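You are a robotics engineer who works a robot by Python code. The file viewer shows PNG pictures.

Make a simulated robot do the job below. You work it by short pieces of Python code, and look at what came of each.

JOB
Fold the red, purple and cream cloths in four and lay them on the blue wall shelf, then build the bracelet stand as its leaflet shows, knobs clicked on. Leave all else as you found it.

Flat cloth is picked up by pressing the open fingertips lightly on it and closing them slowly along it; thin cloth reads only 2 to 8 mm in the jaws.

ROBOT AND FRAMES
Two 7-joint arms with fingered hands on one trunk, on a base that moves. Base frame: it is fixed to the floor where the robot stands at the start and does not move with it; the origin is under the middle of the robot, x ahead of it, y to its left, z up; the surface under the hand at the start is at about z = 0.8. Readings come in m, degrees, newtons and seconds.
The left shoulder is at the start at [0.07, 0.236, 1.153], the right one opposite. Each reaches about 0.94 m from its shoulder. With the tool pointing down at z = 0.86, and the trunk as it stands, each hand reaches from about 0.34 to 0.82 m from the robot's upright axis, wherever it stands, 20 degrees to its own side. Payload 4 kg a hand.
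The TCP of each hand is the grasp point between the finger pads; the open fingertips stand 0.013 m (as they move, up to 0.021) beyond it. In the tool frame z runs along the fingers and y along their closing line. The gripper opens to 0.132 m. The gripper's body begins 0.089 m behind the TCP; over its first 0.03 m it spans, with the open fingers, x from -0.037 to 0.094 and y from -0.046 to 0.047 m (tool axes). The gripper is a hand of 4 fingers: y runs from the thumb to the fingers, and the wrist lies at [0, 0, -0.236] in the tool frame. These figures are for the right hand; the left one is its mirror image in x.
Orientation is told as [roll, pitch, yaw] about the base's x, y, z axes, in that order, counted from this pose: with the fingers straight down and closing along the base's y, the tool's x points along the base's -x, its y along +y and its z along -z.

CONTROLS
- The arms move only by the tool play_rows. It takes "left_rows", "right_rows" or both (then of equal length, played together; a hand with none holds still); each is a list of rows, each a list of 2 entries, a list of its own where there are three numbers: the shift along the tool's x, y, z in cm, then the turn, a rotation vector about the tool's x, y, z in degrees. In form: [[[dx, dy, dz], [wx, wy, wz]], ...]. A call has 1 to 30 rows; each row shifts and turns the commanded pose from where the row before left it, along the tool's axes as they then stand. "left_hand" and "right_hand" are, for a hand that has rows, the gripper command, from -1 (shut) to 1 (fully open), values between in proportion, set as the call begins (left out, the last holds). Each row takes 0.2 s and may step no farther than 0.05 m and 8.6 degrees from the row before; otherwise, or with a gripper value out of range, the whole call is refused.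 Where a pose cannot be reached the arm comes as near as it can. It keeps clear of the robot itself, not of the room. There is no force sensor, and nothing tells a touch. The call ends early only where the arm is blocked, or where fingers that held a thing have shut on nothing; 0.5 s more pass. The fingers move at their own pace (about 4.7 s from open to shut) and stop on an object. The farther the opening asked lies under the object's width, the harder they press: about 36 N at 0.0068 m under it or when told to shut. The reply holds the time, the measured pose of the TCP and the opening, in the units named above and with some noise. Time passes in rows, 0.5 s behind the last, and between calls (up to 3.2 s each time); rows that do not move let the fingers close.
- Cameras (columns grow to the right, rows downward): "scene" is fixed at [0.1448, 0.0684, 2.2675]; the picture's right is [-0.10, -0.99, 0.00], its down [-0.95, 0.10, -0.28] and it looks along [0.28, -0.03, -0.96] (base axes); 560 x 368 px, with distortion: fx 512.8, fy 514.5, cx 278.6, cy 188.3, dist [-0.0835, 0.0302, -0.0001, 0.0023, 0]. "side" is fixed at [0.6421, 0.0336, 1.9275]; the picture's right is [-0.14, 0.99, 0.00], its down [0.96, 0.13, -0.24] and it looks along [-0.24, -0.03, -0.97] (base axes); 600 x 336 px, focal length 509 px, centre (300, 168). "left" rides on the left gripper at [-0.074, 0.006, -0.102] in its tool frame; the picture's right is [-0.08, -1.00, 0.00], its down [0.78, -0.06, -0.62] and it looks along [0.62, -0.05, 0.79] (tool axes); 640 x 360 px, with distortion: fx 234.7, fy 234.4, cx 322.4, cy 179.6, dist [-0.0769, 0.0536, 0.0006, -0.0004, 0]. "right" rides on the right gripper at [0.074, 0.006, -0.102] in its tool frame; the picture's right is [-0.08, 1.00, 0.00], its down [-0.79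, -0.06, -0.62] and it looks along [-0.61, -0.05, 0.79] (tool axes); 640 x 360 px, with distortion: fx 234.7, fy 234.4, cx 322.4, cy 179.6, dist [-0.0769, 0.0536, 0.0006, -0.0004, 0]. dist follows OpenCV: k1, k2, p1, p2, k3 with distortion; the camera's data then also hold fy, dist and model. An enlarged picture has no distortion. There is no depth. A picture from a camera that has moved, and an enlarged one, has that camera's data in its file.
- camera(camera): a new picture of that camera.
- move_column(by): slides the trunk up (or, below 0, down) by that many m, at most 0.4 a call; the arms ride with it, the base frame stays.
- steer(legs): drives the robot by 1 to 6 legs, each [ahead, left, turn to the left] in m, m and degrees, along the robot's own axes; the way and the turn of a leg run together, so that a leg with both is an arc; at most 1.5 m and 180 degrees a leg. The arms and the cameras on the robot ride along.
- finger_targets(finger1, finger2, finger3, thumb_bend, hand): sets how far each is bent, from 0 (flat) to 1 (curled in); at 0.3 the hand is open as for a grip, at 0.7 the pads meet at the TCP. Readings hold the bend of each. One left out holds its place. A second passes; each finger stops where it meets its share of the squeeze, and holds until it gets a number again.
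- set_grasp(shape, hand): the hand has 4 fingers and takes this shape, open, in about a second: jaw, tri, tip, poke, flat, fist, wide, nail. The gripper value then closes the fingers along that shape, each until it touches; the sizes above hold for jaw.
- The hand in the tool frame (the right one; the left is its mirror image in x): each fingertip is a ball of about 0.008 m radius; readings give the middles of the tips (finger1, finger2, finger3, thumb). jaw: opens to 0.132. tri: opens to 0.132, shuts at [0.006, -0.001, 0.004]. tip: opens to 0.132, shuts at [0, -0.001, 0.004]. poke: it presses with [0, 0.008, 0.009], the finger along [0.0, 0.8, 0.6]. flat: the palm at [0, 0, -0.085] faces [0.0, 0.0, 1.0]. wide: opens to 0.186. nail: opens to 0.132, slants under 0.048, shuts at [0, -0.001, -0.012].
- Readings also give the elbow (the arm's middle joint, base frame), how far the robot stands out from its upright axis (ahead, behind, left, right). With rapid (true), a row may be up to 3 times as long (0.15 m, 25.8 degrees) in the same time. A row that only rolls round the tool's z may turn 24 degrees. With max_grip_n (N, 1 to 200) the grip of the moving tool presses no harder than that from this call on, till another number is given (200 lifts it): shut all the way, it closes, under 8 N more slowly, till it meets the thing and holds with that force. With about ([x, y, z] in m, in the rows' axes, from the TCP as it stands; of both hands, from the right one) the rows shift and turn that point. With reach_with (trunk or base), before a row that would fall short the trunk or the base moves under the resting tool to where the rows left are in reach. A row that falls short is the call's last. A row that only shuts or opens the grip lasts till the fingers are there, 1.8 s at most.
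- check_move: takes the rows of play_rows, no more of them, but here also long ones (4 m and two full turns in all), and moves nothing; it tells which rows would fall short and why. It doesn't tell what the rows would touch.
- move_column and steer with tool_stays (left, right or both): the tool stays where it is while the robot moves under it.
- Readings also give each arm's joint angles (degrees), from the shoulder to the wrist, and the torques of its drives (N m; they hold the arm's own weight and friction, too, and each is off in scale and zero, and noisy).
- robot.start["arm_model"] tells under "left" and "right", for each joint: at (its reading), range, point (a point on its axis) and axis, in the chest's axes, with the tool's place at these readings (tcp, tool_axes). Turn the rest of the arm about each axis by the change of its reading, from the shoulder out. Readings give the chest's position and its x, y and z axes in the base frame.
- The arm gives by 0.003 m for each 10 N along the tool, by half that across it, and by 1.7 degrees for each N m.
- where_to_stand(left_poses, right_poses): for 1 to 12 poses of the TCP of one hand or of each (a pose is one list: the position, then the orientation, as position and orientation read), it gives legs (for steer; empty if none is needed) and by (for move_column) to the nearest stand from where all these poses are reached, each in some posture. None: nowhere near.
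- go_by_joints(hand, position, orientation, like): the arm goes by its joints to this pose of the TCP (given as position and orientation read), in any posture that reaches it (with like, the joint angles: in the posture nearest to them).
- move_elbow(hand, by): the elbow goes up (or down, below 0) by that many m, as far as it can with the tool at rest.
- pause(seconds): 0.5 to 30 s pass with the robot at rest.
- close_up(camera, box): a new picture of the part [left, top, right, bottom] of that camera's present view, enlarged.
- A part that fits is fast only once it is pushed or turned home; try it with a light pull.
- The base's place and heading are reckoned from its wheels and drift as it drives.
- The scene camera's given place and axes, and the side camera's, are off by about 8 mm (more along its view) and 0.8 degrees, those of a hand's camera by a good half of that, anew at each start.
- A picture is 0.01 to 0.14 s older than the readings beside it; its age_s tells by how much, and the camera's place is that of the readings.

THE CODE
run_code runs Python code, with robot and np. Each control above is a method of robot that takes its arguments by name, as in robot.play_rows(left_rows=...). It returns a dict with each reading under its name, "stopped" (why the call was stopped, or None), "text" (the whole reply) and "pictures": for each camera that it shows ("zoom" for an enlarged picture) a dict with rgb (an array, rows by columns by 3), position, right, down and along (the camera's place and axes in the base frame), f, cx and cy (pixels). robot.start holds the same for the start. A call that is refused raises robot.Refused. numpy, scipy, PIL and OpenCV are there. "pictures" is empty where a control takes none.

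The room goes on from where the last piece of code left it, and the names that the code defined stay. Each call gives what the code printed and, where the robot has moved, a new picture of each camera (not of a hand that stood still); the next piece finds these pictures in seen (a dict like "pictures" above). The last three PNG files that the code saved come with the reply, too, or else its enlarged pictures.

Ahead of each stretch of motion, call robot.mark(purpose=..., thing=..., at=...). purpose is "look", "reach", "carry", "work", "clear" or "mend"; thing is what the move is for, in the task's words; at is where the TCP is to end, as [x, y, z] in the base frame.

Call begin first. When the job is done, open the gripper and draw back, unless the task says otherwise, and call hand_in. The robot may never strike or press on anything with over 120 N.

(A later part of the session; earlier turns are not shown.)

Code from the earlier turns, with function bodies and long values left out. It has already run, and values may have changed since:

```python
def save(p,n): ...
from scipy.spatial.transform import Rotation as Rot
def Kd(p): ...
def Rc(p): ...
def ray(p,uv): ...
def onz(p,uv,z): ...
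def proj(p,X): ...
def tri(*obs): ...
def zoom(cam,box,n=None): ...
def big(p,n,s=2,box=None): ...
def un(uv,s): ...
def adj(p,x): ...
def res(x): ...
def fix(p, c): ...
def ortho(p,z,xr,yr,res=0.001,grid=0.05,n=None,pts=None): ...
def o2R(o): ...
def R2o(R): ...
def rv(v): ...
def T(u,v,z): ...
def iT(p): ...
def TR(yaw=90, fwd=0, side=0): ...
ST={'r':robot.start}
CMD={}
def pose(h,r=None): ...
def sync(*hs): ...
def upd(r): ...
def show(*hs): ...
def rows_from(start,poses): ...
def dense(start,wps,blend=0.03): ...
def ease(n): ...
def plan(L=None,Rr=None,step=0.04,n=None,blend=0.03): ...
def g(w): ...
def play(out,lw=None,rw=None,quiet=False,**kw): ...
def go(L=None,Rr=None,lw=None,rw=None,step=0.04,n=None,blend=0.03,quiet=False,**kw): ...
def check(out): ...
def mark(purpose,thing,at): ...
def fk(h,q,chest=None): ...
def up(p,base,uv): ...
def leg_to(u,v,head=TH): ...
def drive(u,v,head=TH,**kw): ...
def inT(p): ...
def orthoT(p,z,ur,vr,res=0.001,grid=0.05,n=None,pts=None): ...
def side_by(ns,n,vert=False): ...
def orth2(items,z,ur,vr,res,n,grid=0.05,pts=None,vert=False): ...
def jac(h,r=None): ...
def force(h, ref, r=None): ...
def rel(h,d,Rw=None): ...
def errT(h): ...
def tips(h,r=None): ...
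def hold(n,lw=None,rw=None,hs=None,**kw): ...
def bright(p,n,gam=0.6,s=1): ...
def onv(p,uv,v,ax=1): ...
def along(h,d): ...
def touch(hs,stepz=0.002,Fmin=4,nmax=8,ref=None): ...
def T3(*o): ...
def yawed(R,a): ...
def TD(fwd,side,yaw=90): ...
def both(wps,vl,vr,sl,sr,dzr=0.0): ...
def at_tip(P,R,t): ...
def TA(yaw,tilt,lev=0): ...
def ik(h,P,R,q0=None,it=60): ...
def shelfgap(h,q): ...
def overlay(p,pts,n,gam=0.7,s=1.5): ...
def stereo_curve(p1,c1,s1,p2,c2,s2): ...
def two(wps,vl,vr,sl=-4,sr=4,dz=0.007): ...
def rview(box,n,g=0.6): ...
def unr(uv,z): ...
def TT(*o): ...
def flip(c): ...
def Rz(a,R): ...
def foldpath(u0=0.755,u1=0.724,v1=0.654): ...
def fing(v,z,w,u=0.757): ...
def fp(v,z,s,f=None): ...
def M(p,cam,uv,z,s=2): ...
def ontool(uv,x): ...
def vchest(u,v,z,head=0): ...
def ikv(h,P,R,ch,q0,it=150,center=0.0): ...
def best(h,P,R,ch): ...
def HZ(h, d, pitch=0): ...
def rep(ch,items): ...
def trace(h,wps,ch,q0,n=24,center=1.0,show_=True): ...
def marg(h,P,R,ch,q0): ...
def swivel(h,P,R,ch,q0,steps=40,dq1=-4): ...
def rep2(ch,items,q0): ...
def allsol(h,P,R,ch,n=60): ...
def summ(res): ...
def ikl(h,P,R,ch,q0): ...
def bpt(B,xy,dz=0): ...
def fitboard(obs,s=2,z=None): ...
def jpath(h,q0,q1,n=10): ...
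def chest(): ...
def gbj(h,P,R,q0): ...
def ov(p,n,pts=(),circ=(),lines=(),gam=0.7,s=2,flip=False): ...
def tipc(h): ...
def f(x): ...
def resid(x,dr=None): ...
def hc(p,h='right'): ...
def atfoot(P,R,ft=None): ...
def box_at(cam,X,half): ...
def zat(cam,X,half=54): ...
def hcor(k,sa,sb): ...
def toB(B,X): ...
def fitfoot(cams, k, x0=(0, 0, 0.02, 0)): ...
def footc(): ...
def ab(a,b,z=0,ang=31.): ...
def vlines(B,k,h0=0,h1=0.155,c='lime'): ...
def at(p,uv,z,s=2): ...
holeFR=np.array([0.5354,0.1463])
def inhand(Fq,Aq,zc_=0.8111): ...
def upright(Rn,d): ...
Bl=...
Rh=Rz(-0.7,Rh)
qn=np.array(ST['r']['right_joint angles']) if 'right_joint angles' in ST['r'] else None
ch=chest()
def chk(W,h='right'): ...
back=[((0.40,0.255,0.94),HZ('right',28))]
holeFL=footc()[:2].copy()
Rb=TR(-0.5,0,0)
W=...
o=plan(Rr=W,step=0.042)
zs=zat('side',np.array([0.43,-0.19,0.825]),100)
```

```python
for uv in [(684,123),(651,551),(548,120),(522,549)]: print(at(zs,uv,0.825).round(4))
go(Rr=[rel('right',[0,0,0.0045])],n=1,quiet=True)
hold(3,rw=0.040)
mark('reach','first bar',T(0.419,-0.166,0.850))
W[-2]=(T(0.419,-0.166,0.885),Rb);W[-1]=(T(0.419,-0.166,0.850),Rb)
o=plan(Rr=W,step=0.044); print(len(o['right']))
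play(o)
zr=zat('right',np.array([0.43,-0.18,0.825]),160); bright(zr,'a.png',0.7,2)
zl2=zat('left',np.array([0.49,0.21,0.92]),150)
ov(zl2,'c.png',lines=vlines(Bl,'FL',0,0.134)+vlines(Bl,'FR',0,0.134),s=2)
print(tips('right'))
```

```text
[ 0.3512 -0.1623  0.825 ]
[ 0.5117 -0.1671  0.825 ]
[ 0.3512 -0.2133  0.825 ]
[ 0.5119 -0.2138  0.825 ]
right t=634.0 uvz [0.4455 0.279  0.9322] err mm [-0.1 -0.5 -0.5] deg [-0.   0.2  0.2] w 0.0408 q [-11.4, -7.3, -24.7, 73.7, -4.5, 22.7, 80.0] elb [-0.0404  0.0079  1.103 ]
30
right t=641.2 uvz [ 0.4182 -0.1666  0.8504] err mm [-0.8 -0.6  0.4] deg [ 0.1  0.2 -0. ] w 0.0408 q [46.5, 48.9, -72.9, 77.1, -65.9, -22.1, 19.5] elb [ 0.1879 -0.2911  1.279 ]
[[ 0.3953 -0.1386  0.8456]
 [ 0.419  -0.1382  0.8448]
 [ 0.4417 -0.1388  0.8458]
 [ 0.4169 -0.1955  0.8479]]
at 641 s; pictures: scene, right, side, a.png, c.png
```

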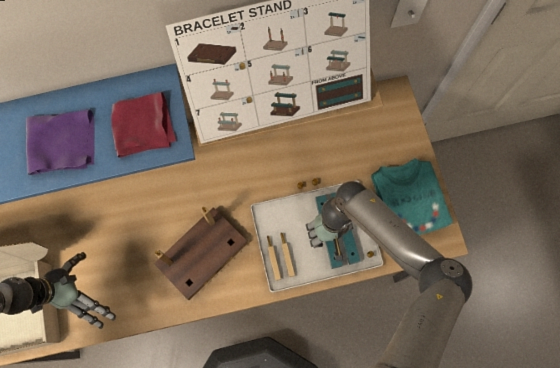

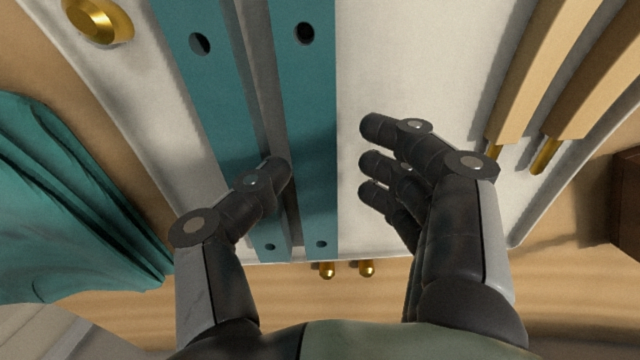

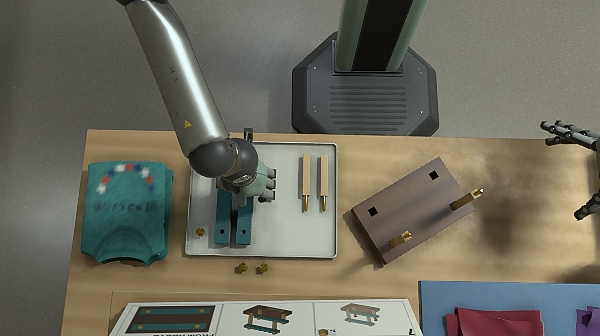

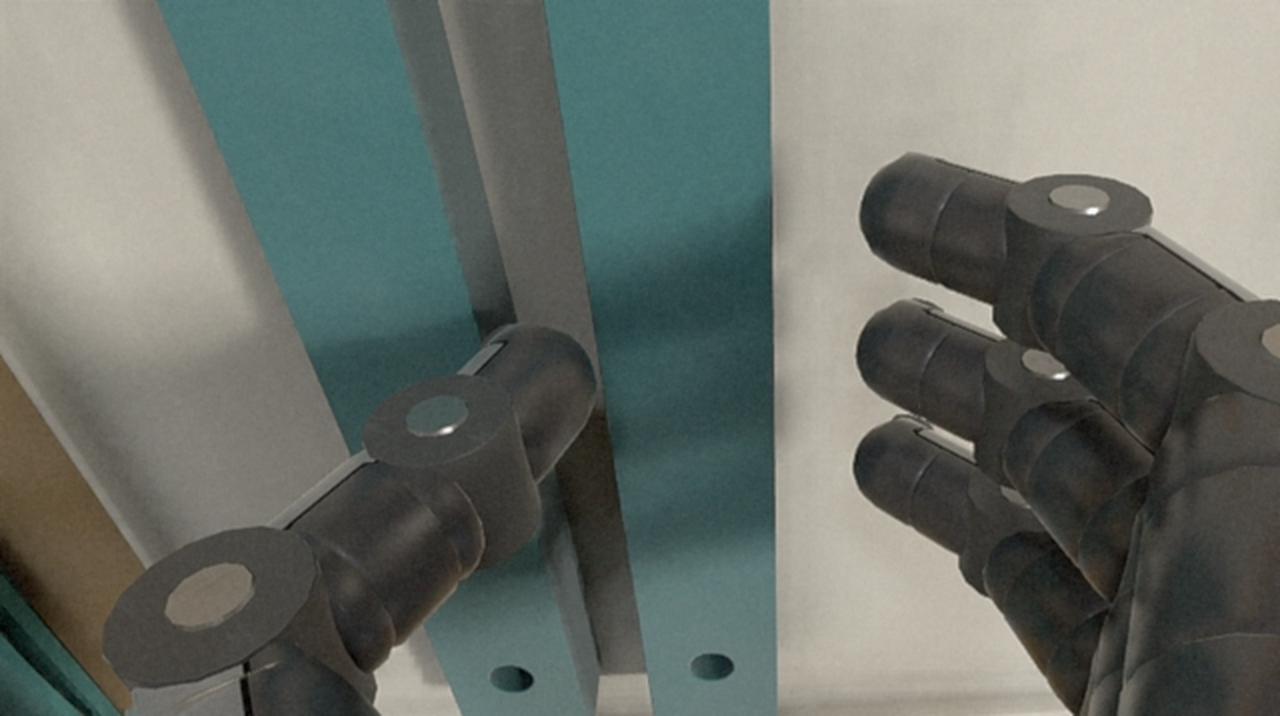

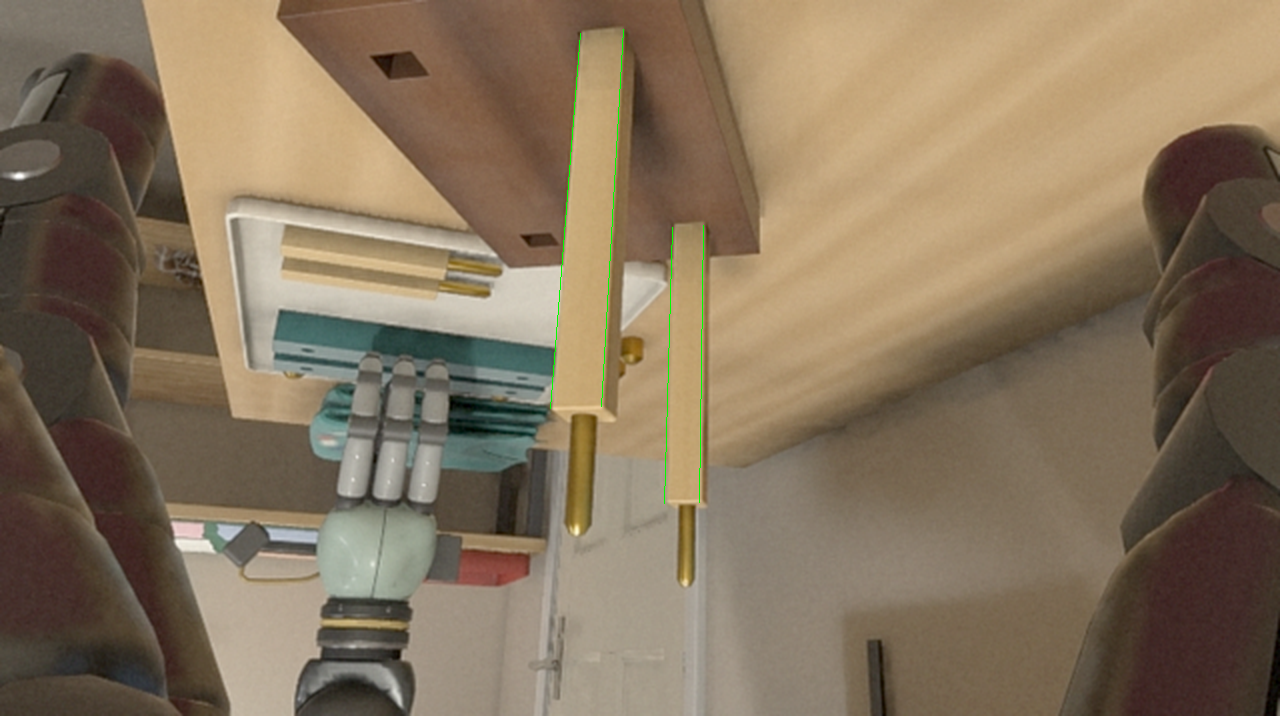

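```python
zn=zoom('right',[170,0,350,101]); zn=hc(zn,'right'); bright(zn,'a.png',0.7,2)
for z in (0.821,0.825): 
    print(z,[at(zr,uv,z).round(4) for uv in[(712,666),(511,678),(596,330),(773,330),(476,330),(545,0),(770,0),(388,0)]])
```

```text
0.821 [array([ 0.5234, -0.1784,  0.821 ]), array([ 0.5238, -0.2284,  0.821 ]), array([ 0.4252, -0.1905,  0.821 ]), array([ 0.4279, -0.1589,  0.821 ]), array([ 0.4233, -0.2119,  0.821 ]), array([ 0.3699, -0.1885,  0.821 ]), array([ 0.3727, -0.1566,  0.821 ]), array([ 0.368 , -0.2106,  0.821 ])]
0.825 [array([ 0.5181, -0.1779,  0.825 ]), array([ 0.5185, -0.2265,  0.825 ]), array([ 0.4227, -0.1896,  0.825 ]), array([ 0.4254, -0.1589,  0.825 ]), array([ 0.4209, -0.2104,  0.825 ]), array([ 0.3691, -0.1877,  0.825 ]), array([ 0.3717, -0.1568,  0.825 ]), array([ 0.3672, -0.2092,  0.825 ])]
at 641 s; pictures: a.png
```

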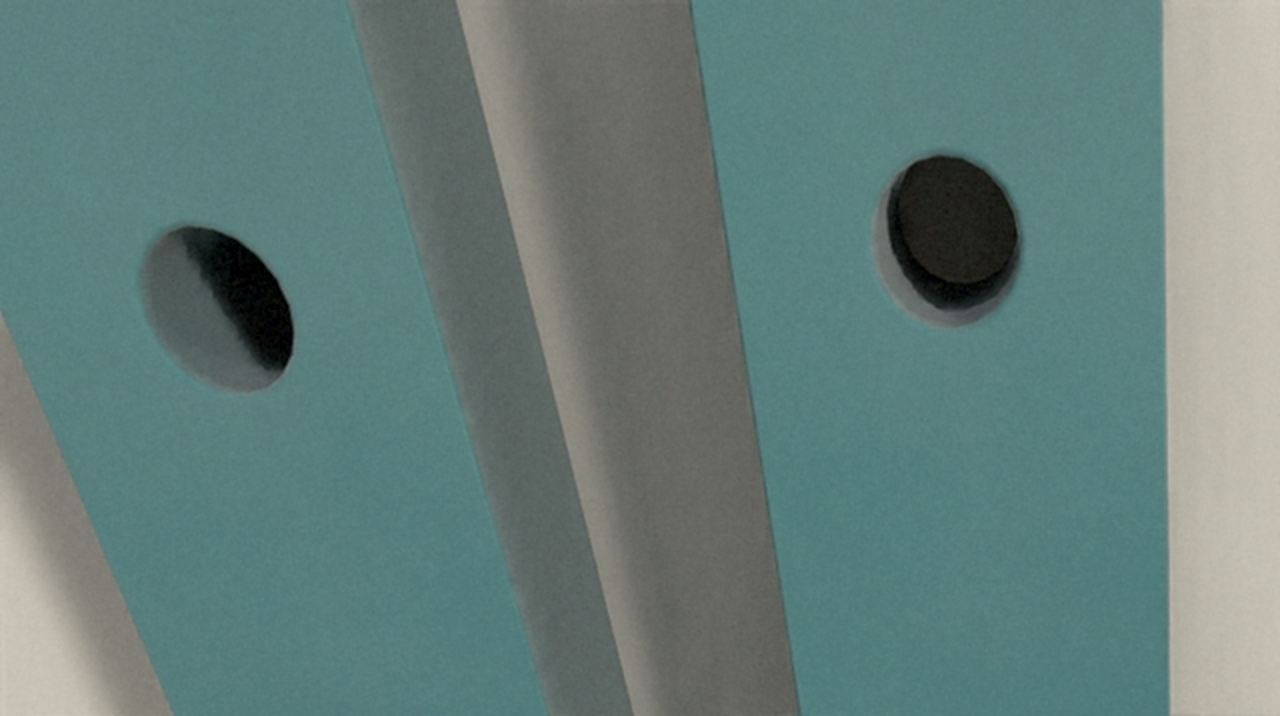

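```python
for z in (0.825,0.827,0.829,0.831):
    a=at(zn,(948,239),z);b=at(zr,(712,666),z);a2=at(zn,(217,307),z);b2=at(zr,(511,678),z)
    print(z,a.round(4),b.round(4),np.linalg.norm(a-b).round(4),np.degrees(np.arctan2(*(b-a)[[1,0]])).round(2),'sep',np.linalg.norm(a-a2).round(4),np.linalg.norm(b-b2).round(4),'gap',at(zr,(596,330),z)[1].round(4),at(zr,(476,330),z)[1].round(4),'w',np.linalg.norm(at(zr,(596,330),z)-at(zr,(773,330),z)).round(4))
print(at(zn,(636,716),0.807),at(zn,(548,716),0.829),at(zn,(458,0),0.807),at(zn,(350,0),0.829))
print(ST['r']['chest position'])
```

```text
0.825 [ 0.3514 -0.1715  0.825 ] [ 0.5181 -0.1779  0.825 ] 0.1669 -2.2 sep 0.0537 0.0486 gap -0.1896 -0.2104 w 0.0308
0.827 [ 0.3512 -0.1713  0.827 ] [ 0.5155 -0.1776  0.827 ] 0.1644 -2.2 sep 0.0529 0.0479 gap -0.1892 -0.2097 w 0.0304
0.829 [ 0.351  -0.1712  0.829 ] [ 0.5128 -0.1774  0.829 ] 0.1619 -2.2 sep 0.0521 0.0471 gap -0.1888 -0.209 w 0.0299
0.831 [ 0.3509 -0.171   0.831 ] [ 0.5102 -0.1772  0.831 ] 0.1594 -2.2 sep 0.0513 0.0464 gap -0.1884 -0.2082 w 0.0294
[ 0.3887 -0.2078  0.807 ] [ 0.3811 -0.2083  0.829 ] [ 0.3347 -0.2074  0.807 ] [ 0.3349 -0.2077  0.829 ]
[-0.0879, 0.1773, 1.4443]
at 641 s; pictures: none, as the robot has not moved
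```

```python
Rb=TR(-1.8,0,0)
mark('reach','first bar',T(0.420,-0.160,0.8275))
ref=ST['r']
o={'right':[(T(0.420,-0.1685,0.843),Rb),(T(0.420,-0.1685,0.8365),Rb),(T(0.420,-0.1655,0.8330),Rb),(T(0.420,-0.1620,0.8295),Rb),(T(0.420,-0.1595,0.8272),Rb)]}
play(o); print(force('right',ref).round(1))
hold(3,rw=0,max_grip_n=30); print(force('right',ref).round(1))
zn=hc(zoom('right',[250,0,370,68]),'right'); bright(zn,'a.png',0.7,2)
zf=hc(zoom('right',[265,225,385,293]),'right'); bright(zf,'b.png',0.7,2)
print(tips('right'))
```

```text
right t=642.7 uvz [ 0.4198 -0.1596  0.8278] err mm [-0.2 -0.1  0.6] deg [-0.   0.3 -0. ] w 0.0394 q [45.3, 46.3, -73.5, 73.0, -63.3, -22.4, 18.6] elb [ 0.1923 -0.2797  1.267 ]
[-0.9 -0.1  3.8]
right t=644.2 uvz [ 0.4198 -0.1599  0.8276] err mm [-0.2 -0.4  0.4] deg [-0.   0.2 -0. ] w 0.0262 q [45.3, 46.3, -73.5, 73.0, -63.3, -22.4, 18.6] elb [ 0.1913 -0.2795  1.267 ]
[-0.2 -0.2  1.1]
[[ 0.3976 -0.1384  0.8231]
 [ 0.4203 -0.1403  0.8223]
 [ 0.4431 -0.1411  0.822 ]
 [ 0.4186 -0.1811  0.825 ]]
at 644 s; pictures: scene, right, side, a.png, b.png
```

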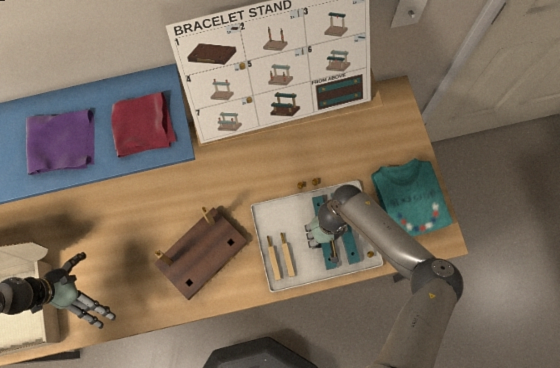

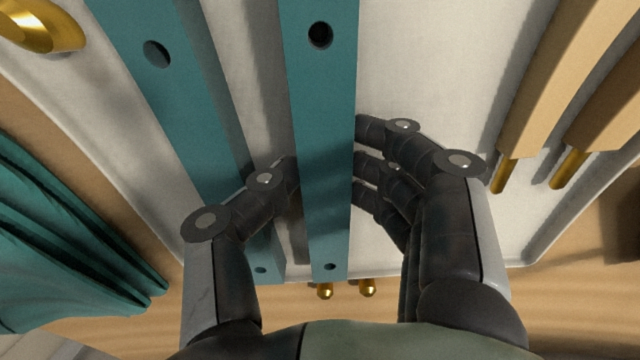

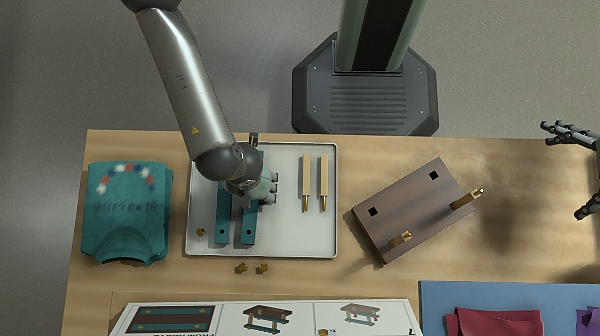

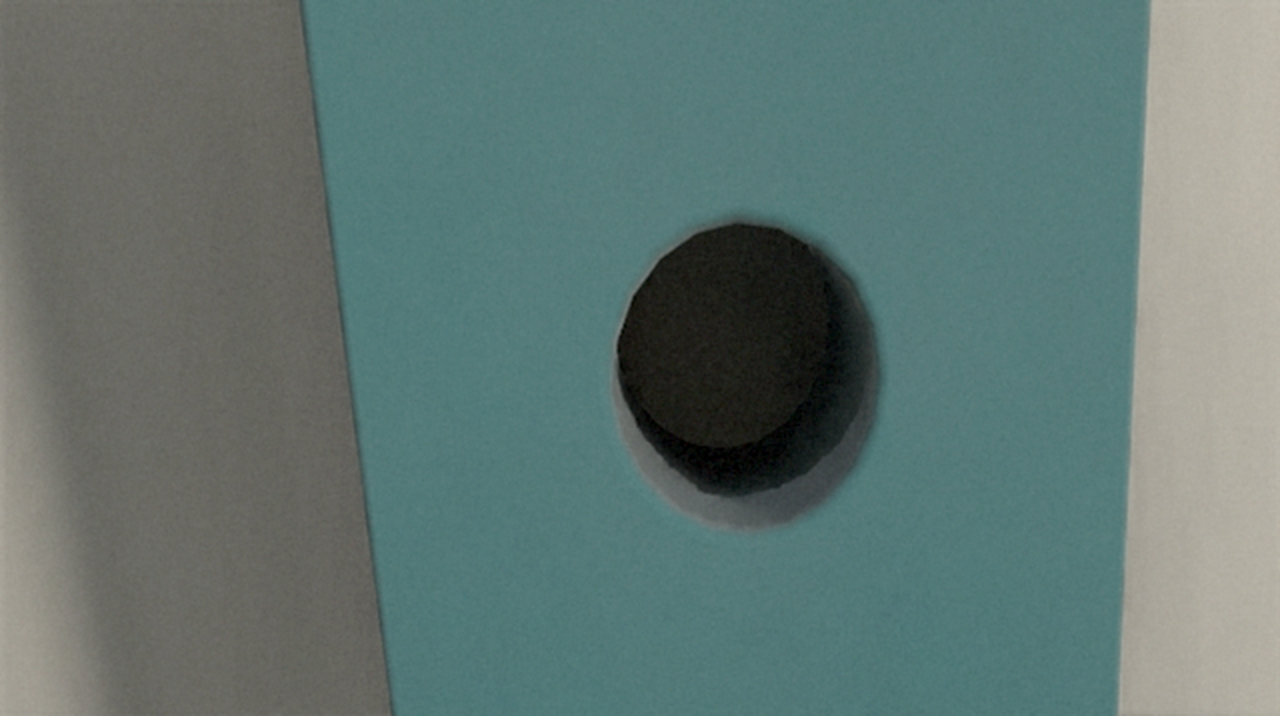

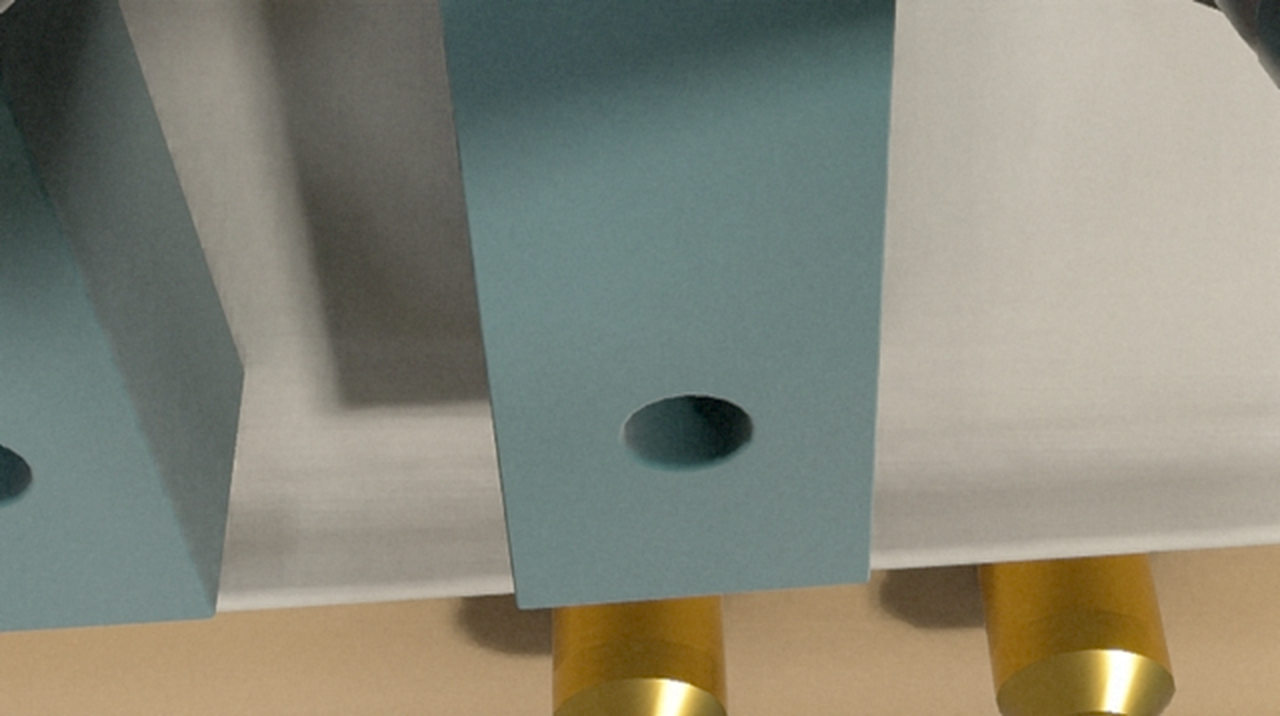

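```python
for z in (0.828,0.830,0.832):
    a=at(zn,(747,374),z);b=at(zf,(687,432),z);print(z,a.round(4),b.round(4),np.linalg.norm(a-b).round(4),np.degrees(np.arctan2(*(b-a)[[1,0]])).round(2),np.linalg.norm(at(zn,(350,374),z)-at(zn,(1134,374),z)).round(4))
z1=zat('side',np.array([0.494,0.225,0.97]),66); bright(z1,'a.png',0.8,2)
z2=zat('scene',np.array([0.494,0.225,0.97]),60); bright(z2,'b.png',0.8,2)
```

```text
0.828 [ 0.352  -0.1551  0.828 ] [ 0.5168 -0.1662  0.828 ] 0.1652 -3.86 0.0308
0.83 [ 0.3518 -0.155   0.83  ] [ 0.5136 -0.166   0.83  ] 0.1622 -3.86 0.0303
0.832 [ 0.3516 -0.155   0.832 ] [ 0.5104 -0.1657  0.832 ] 0.1592 -3.86 0.0297
at 644 s; pictures: a.png, b.png
```

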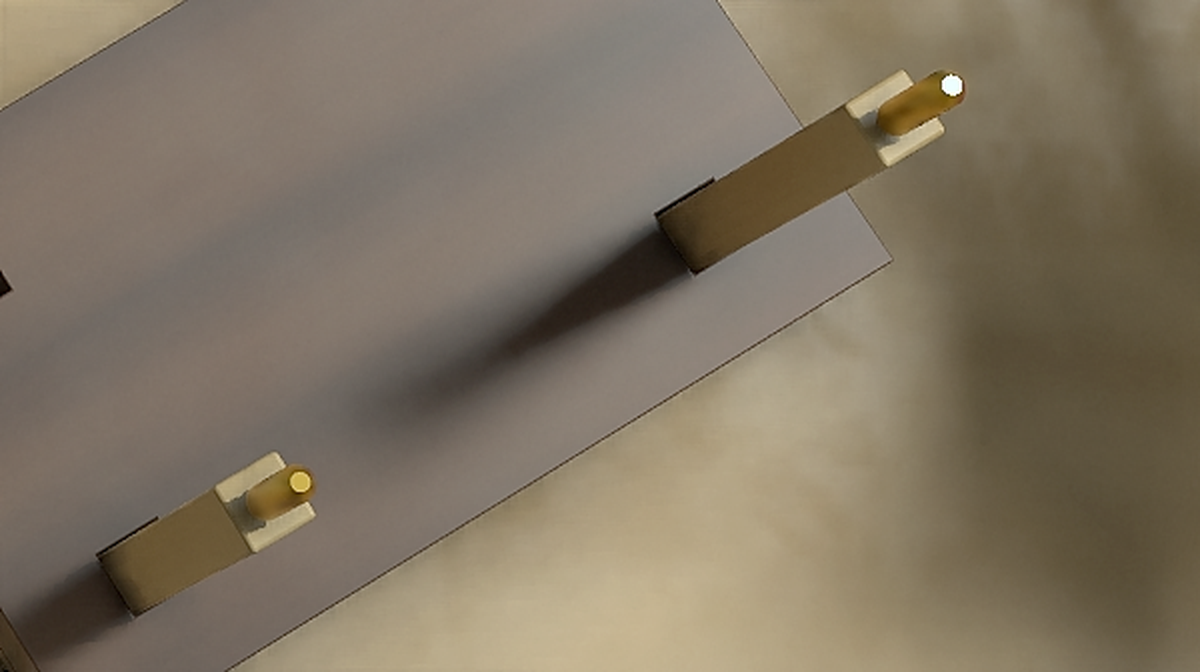

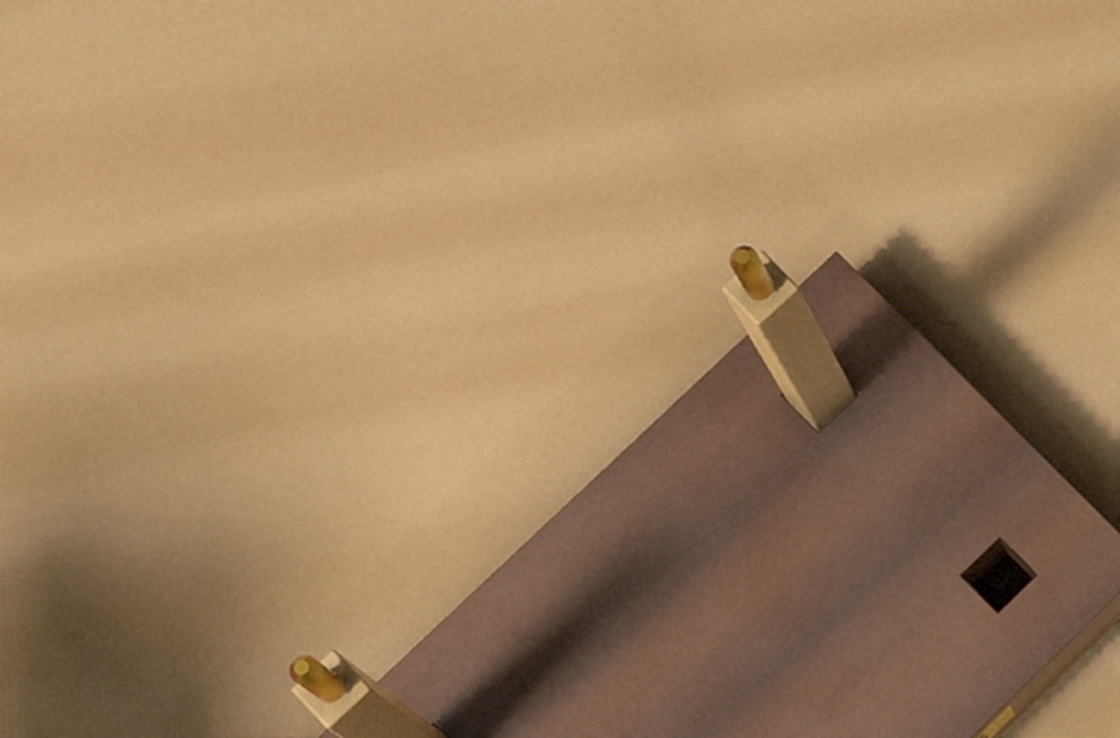

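```python
pFL=T3((z1,un((952,85),2)),(z2,un((302,669),2)))
pFR=T3((z1,un((301,482),2)),(z2,un((742,257),2)))
print(np.linalg.norm(pFL-pFR),np.degrees(np.arctan2(*(pFR-pFL)[[1,0]])))
p,R=pose('right')
hN=R.T@(T(*at(zn,(747,374),0.831))-p); hF=R.T@(T(*at(zf,(687,432),0.831))-p); print(hN,hF)
print(holeFL,holeFR)
```

```text
[0.4435 0.2965 0.9904] [0.0004, 0.0004]
[0.5292 0.1582 0.992 ] [0.0001, 0.0001]
0.1627675762737909 -58.21942019196341
[ 0.0683  0.0027 -0.0032] [-0.0923 -0.0031 -0.0037]
[0.4532 0.2831] [0.5354 0.1463]
at 644 s; pictures: none, as the robot has not moved
```

```python
def barpose(PN,PF,ztop,hN,hF):
    # level pose that puts near hole on PN and far hole on PF
    Rv=TR(0,0,0); d=iT(Rv@(hF-hN)); want=np.degrees(np.arctan2(PF[1]-PN[1],PF[0]-PN[0])); have=np.degrees(np.arctan2(d[1],d[0]))
    R=TR(want-have,0,0); mid=np.r_[(np.array(PN[:2])+np.array(PF[:2]))/2,ztop]
    print('yaw',want-have)
    return (T(*mid)-R@((hN+hF)/2),R)
PFL=np.array([0.450,0.2835]);PFR=np.array([0.5335,0.1465])
tgt=barpose(PFL,PFR,1.043,hN,hF); print(iT(tgt[0]))
mark('carry','first bar',tgt[0])
o=plan(Rr=[(T(0.420,-0.157,0.89),Rb),(T(0.445,-0.02,1.045),TR(-25)),(T(0.475,0.13,1.052),TR(-47)),(tgt[0]+[0,0,0.008],tgt[1]),tgt],step=0.04,blend=0.04)
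print(len(o['right']));c=check(o)
for p_,R_ in o['right']: print(iT(p_+R_@[-0.117,0,0.02]).round(3),end=' ')
```

```text
yaw -56.58206677744585
[0.4853 0.2251 1.0396]
15
every row is in reach
right fingertips at the last pose, as now bent (base frame): [[0.455, 0.313, 1.035], [0.469, 0.295, 1.035], [0.484, 0.277, 1.035], [0.438, 0.268, 1.037]]
[ 0.537 -0.163  0.821] [ 0.537 -0.161  0.85 ] [ 0.539 -0.151  0.886] [ 0.543 -0.135  0.915] [ 0.546 -0.118  0.944] [ 0.548 -0.1    0.973] [ 0.55  -0.083  1.003] [ 0.552 -0.061  1.024] [ 0.554 -0.033  1.027] [ 0.555 -0.004  1.029] [0.555 0.026 1.031] [0.554 0.058 1.031] [0.552 0.091 1.029] [0.55  0.117 1.026] [0.55  0.127 1.02 ]
at 644 s; pictures: scene, side
```

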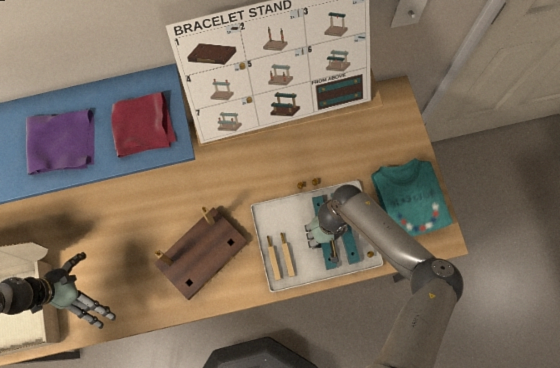

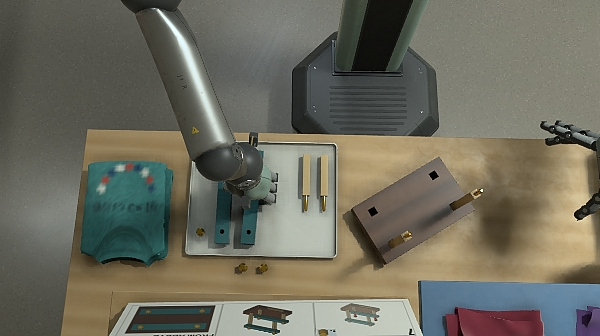

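```python
play(o)
zn=hc(zoom('right',[250,0,370,68]),'right'); bright(zn,'a.png',0.7,2)
zl2=zat('left',np.array([0.47,0.25,1.0]),100); bright(zl2,'b.png',0.7,2)
z2=zat('scene',np.array([0.49,0.225,1.0]),62); bright(z2,'c.png',0.8,2)
```

```text
right t=648.3 uvz [0.4852 0.2242 1.0392] err mm [-0.1 -0.9 -0.4] deg [0.2 0.1 0.2] w 0.0262 q [91.4, -0.9, -110.5, 70.1, -70.8, 8.1, 128.5] elb [ 0.3468 -0.0145  1.4413]
at 648 s; pictures: scene, right, side, a.png, b.png, c.png
```

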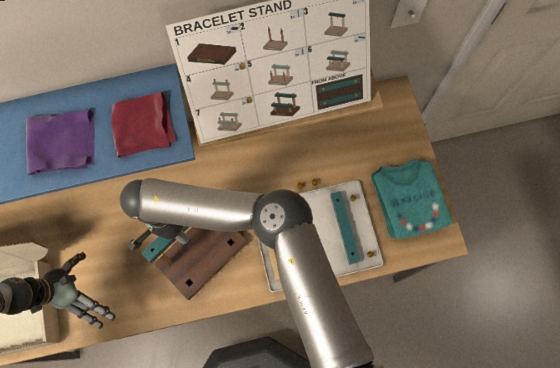

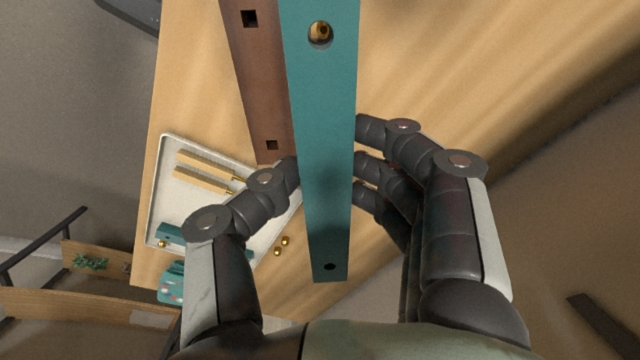

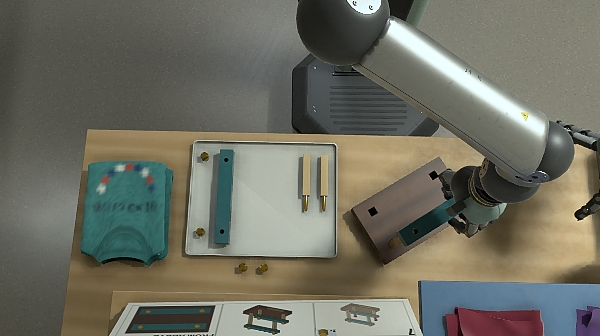

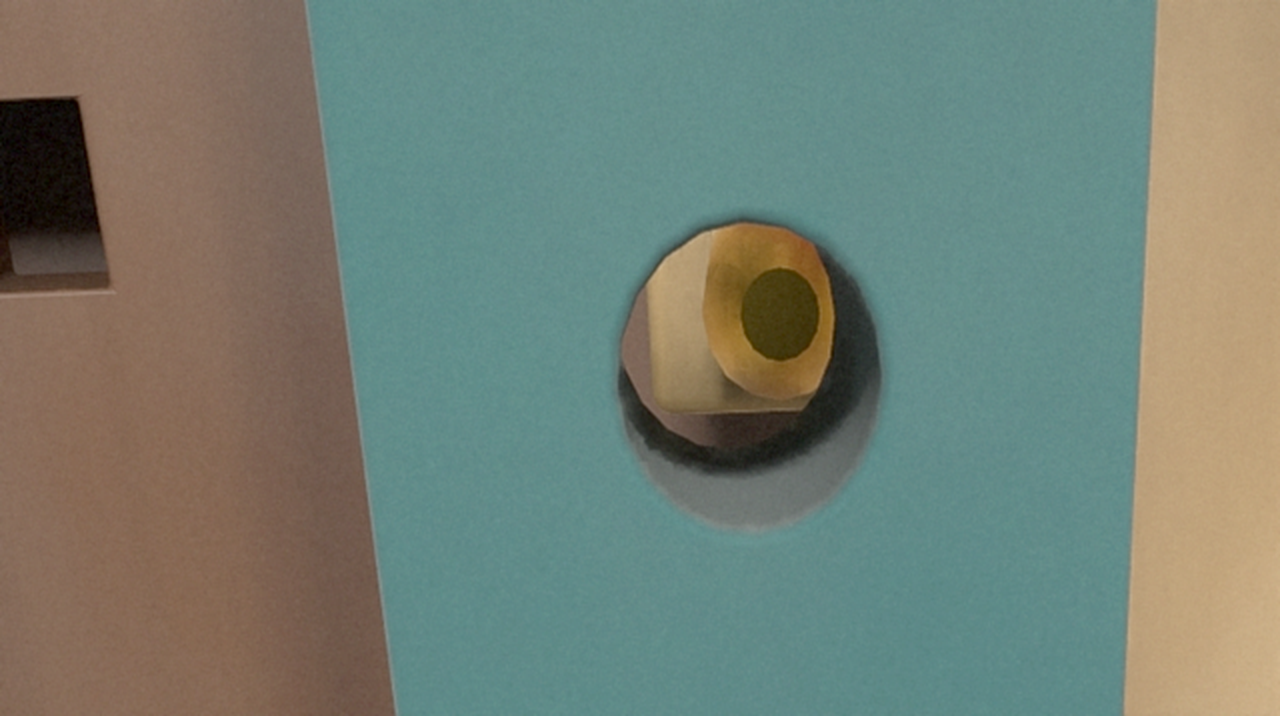

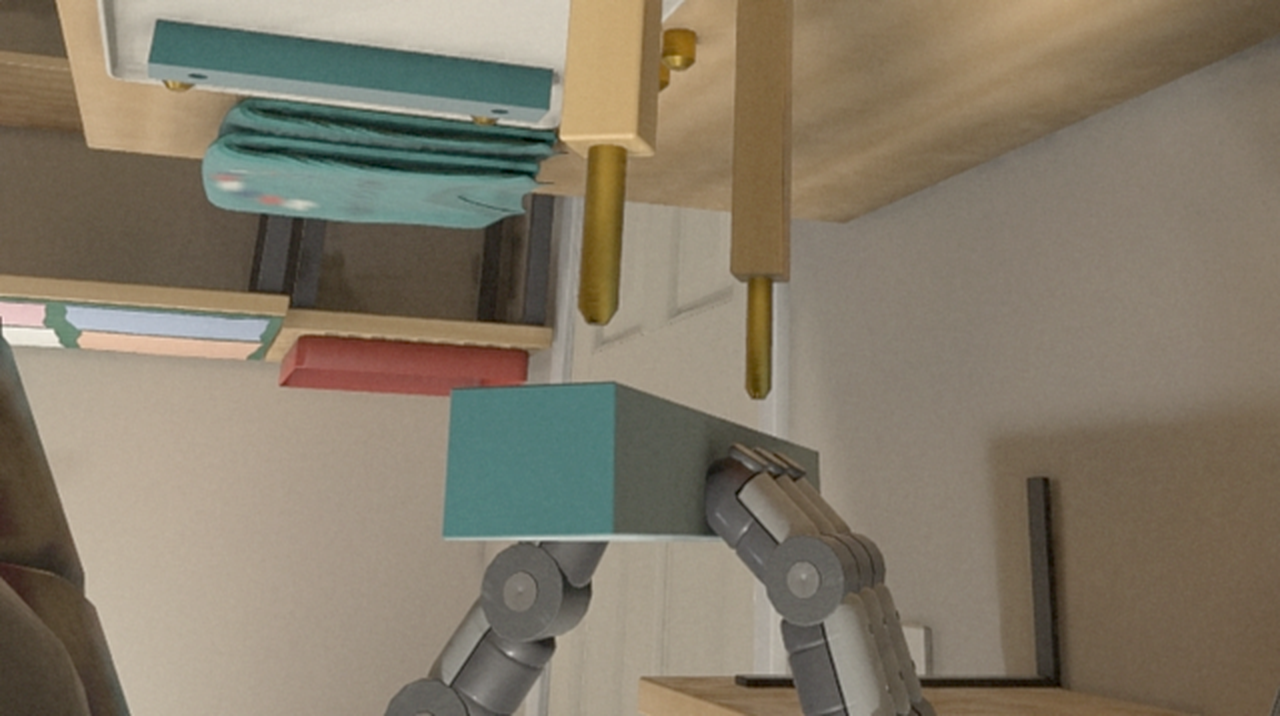

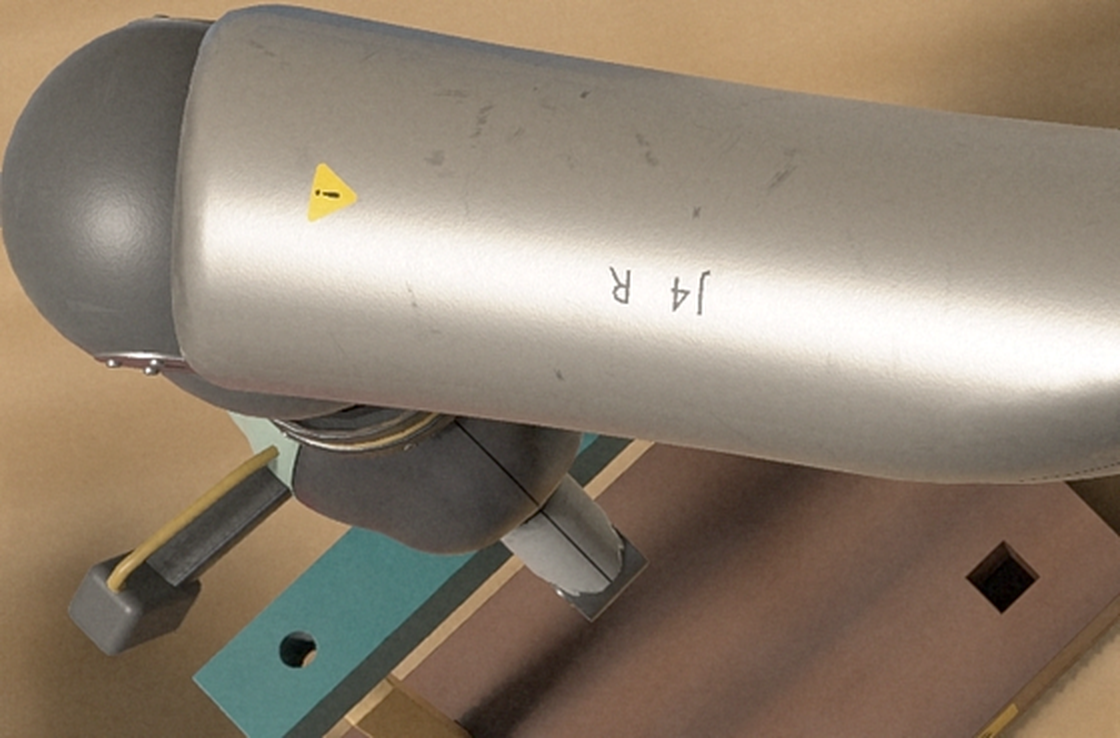

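```python
pin=at(zn,(780,314),1.004); hole=at(zn,(749,374),1.0428); print(pin,hole,'pin-hole a,b',(rv([0,0,-31])@(pin-hole)*1000).round(1))
z1b=zat('side',np.array([0.53,0.16,1.03]),40); bright(z1b,'a.png',0.8,2)
zf=hc(zoom('right',[265,225,385,293]),'right'); bright(zf,'b.png',0.7,2)
z3=zat('left',np.array([0.50,0.2,1.015]),50); bright(z3,'c.png',0.7,2)
```

```text
[0.4513 0.2818 1.004 ] [0.4496 0.2821 1.0428] pin-hole a,b [  1.3  -1.2 -38.8]
at 648 s; pictures: a.png, b.png, c.png
```

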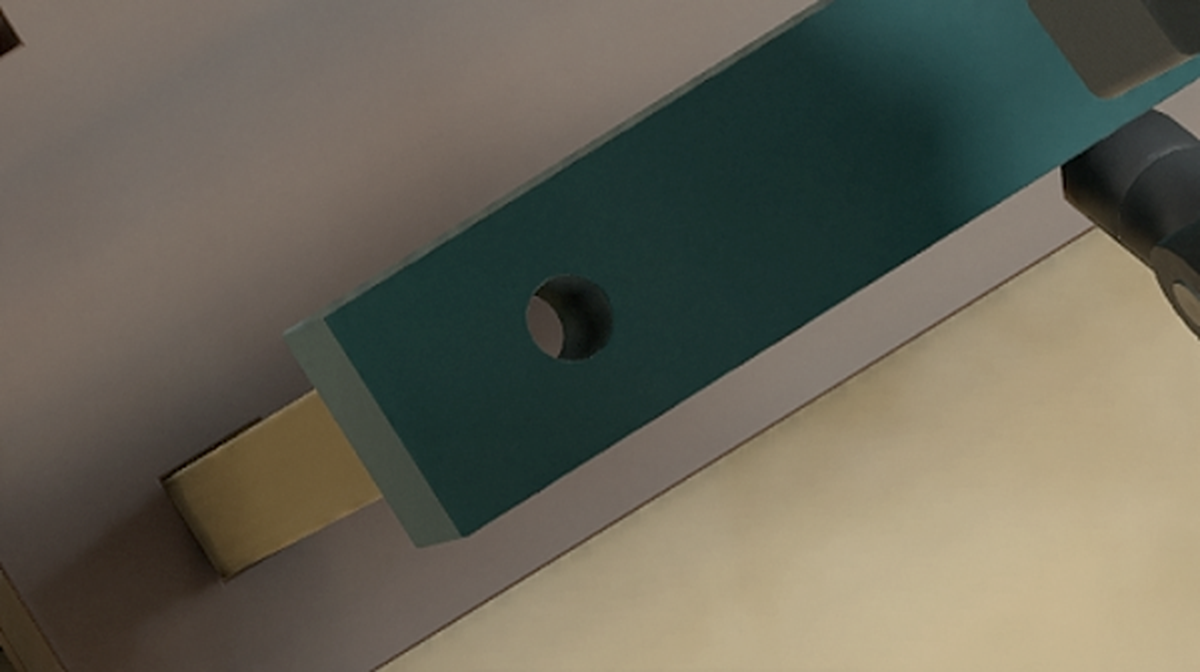

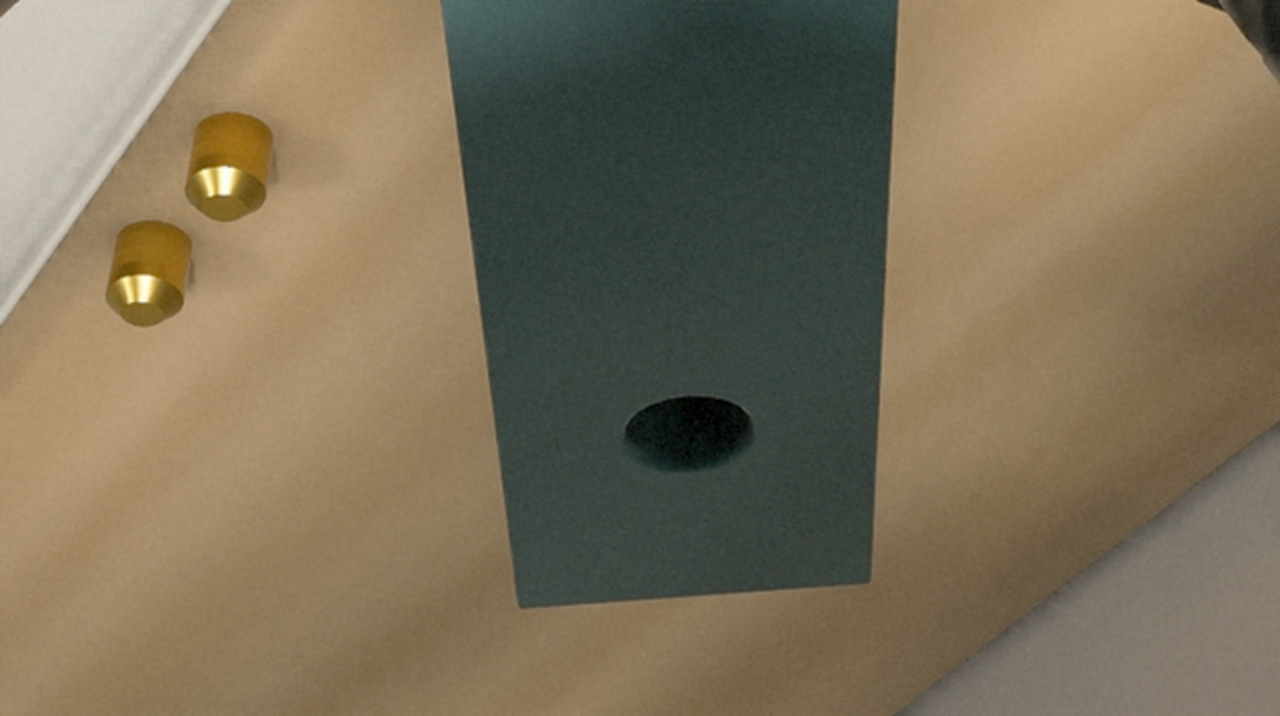

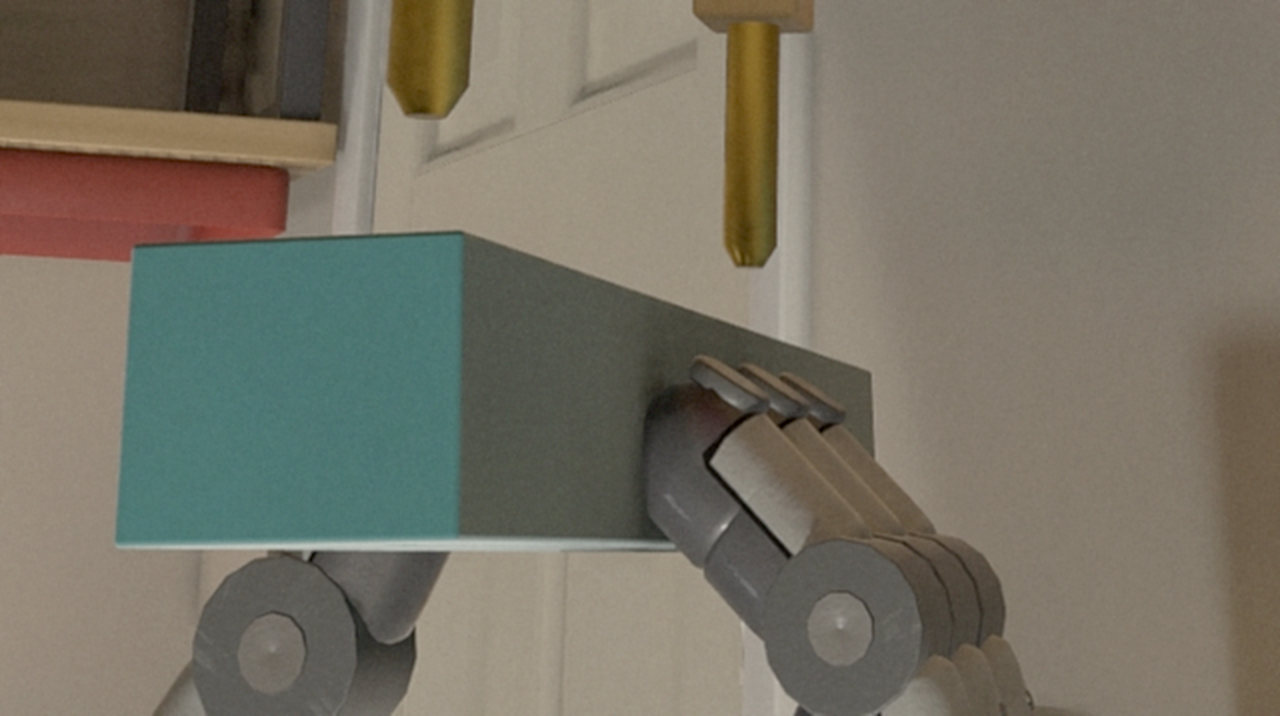

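```python
def toab(d): return (rv([0,0,-31.3])@np.array(d)*1000).round(1)
for zz in (0.995,1.002):
    pin=at(z1,(301,482),zz); hole=at(z1b,(570,318),zz+0.040); print(pin,hole,toab(pin-hole))
def onb(p,uv,b,B,s=2):
    o_,v=ray(p,un(uv,s)); o2=toB(B,iT(o_)); v2=rv([0,0,-B[3]])@iT(v); return o2+v2*(b-o2[1])/v2[1]
for nm,uv,b in [('pinL',(427,118),0.0817),('pinR',(748,267),-0.0789),('near back bot',(463,232),0.1075),('near front bot',(133,245),0.1075),('near back top',(458,540),0.1075),('far back bot',(871,372),-0.1025)]:
    print(nm,(onb(z3,uv,b,Bl)*1000).round(1))
```

```text
[0.5296 0.1576 0.995 ] [0.5294 0.1577 1.035 ] [  0.1  -0.2 -40. ]
[0.5305 0.1561 1.002 ] [0.5303 0.1561 1.042 ] [  0.1  -0.1 -40. ]
pinL [ 41.4  81.7 169.4]
pinR [ 41.2 -78.9 168.1]
near back bot [ 53.2 107.5 182.1]
near front bot [ 23.7 107.5 183.5]
near back top [ 54.3 107.5 205.7]
far back bot [  55.5 -102.5  180.4]
at 648 s; pictures: none, as the robot has not moved
```

```python
p0,R0_=CMD['right']
N0=iT(p0+R0_@hN);F0=iT(p0+R0_@hF)
N1=N0+ab(0.0016,-0.0006);F1=F0+ab(0.0002,-0.0006)
dy=np.degrees(np.arctan2(*(F1-N1)[[1,0]])-np.arctan2(*(F0-N0)[[1,0]]));print(dy)
bax=T(*ab(0,1))
Rn=Rot.from_rotvec(bax*np.radians(-2)).as_matrix()@Rz(dy,R0_)
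mid=(N1+F1)/2; hM=(hN+hF)/2
bp=lambda dz:(T(*(mid+[0,0,dz]))-Rn@hM,Rn)
mark('work','first bar',bp(-0.048)[0])
go(Rr=[bp(-0.009)],n=2); ref=ST['r']
zn=hc(zoom('right',[250,0,370,68]),'right'); bright(zn,'a.png',0.7,2)
z3=zat('left',np.array([0.50,0.2,1.005]),50); bright(z3,'c.png',0.7,2)
```

```text
-0.4992183579888145
right t=649.1 uvz [0.4864 0.2239 1.0304] err mm [-0.2 -1.3 -0.2] deg [0.  0.3 0.2] w 0.0262 q [90.5, 0.2, -110.4, 71.8, -69.1, 5.4, 129.7] elb [ 0.3471 -0.0215  1.4361]
at 649 s; pictures: scene, right, side, a.png, c.png
```

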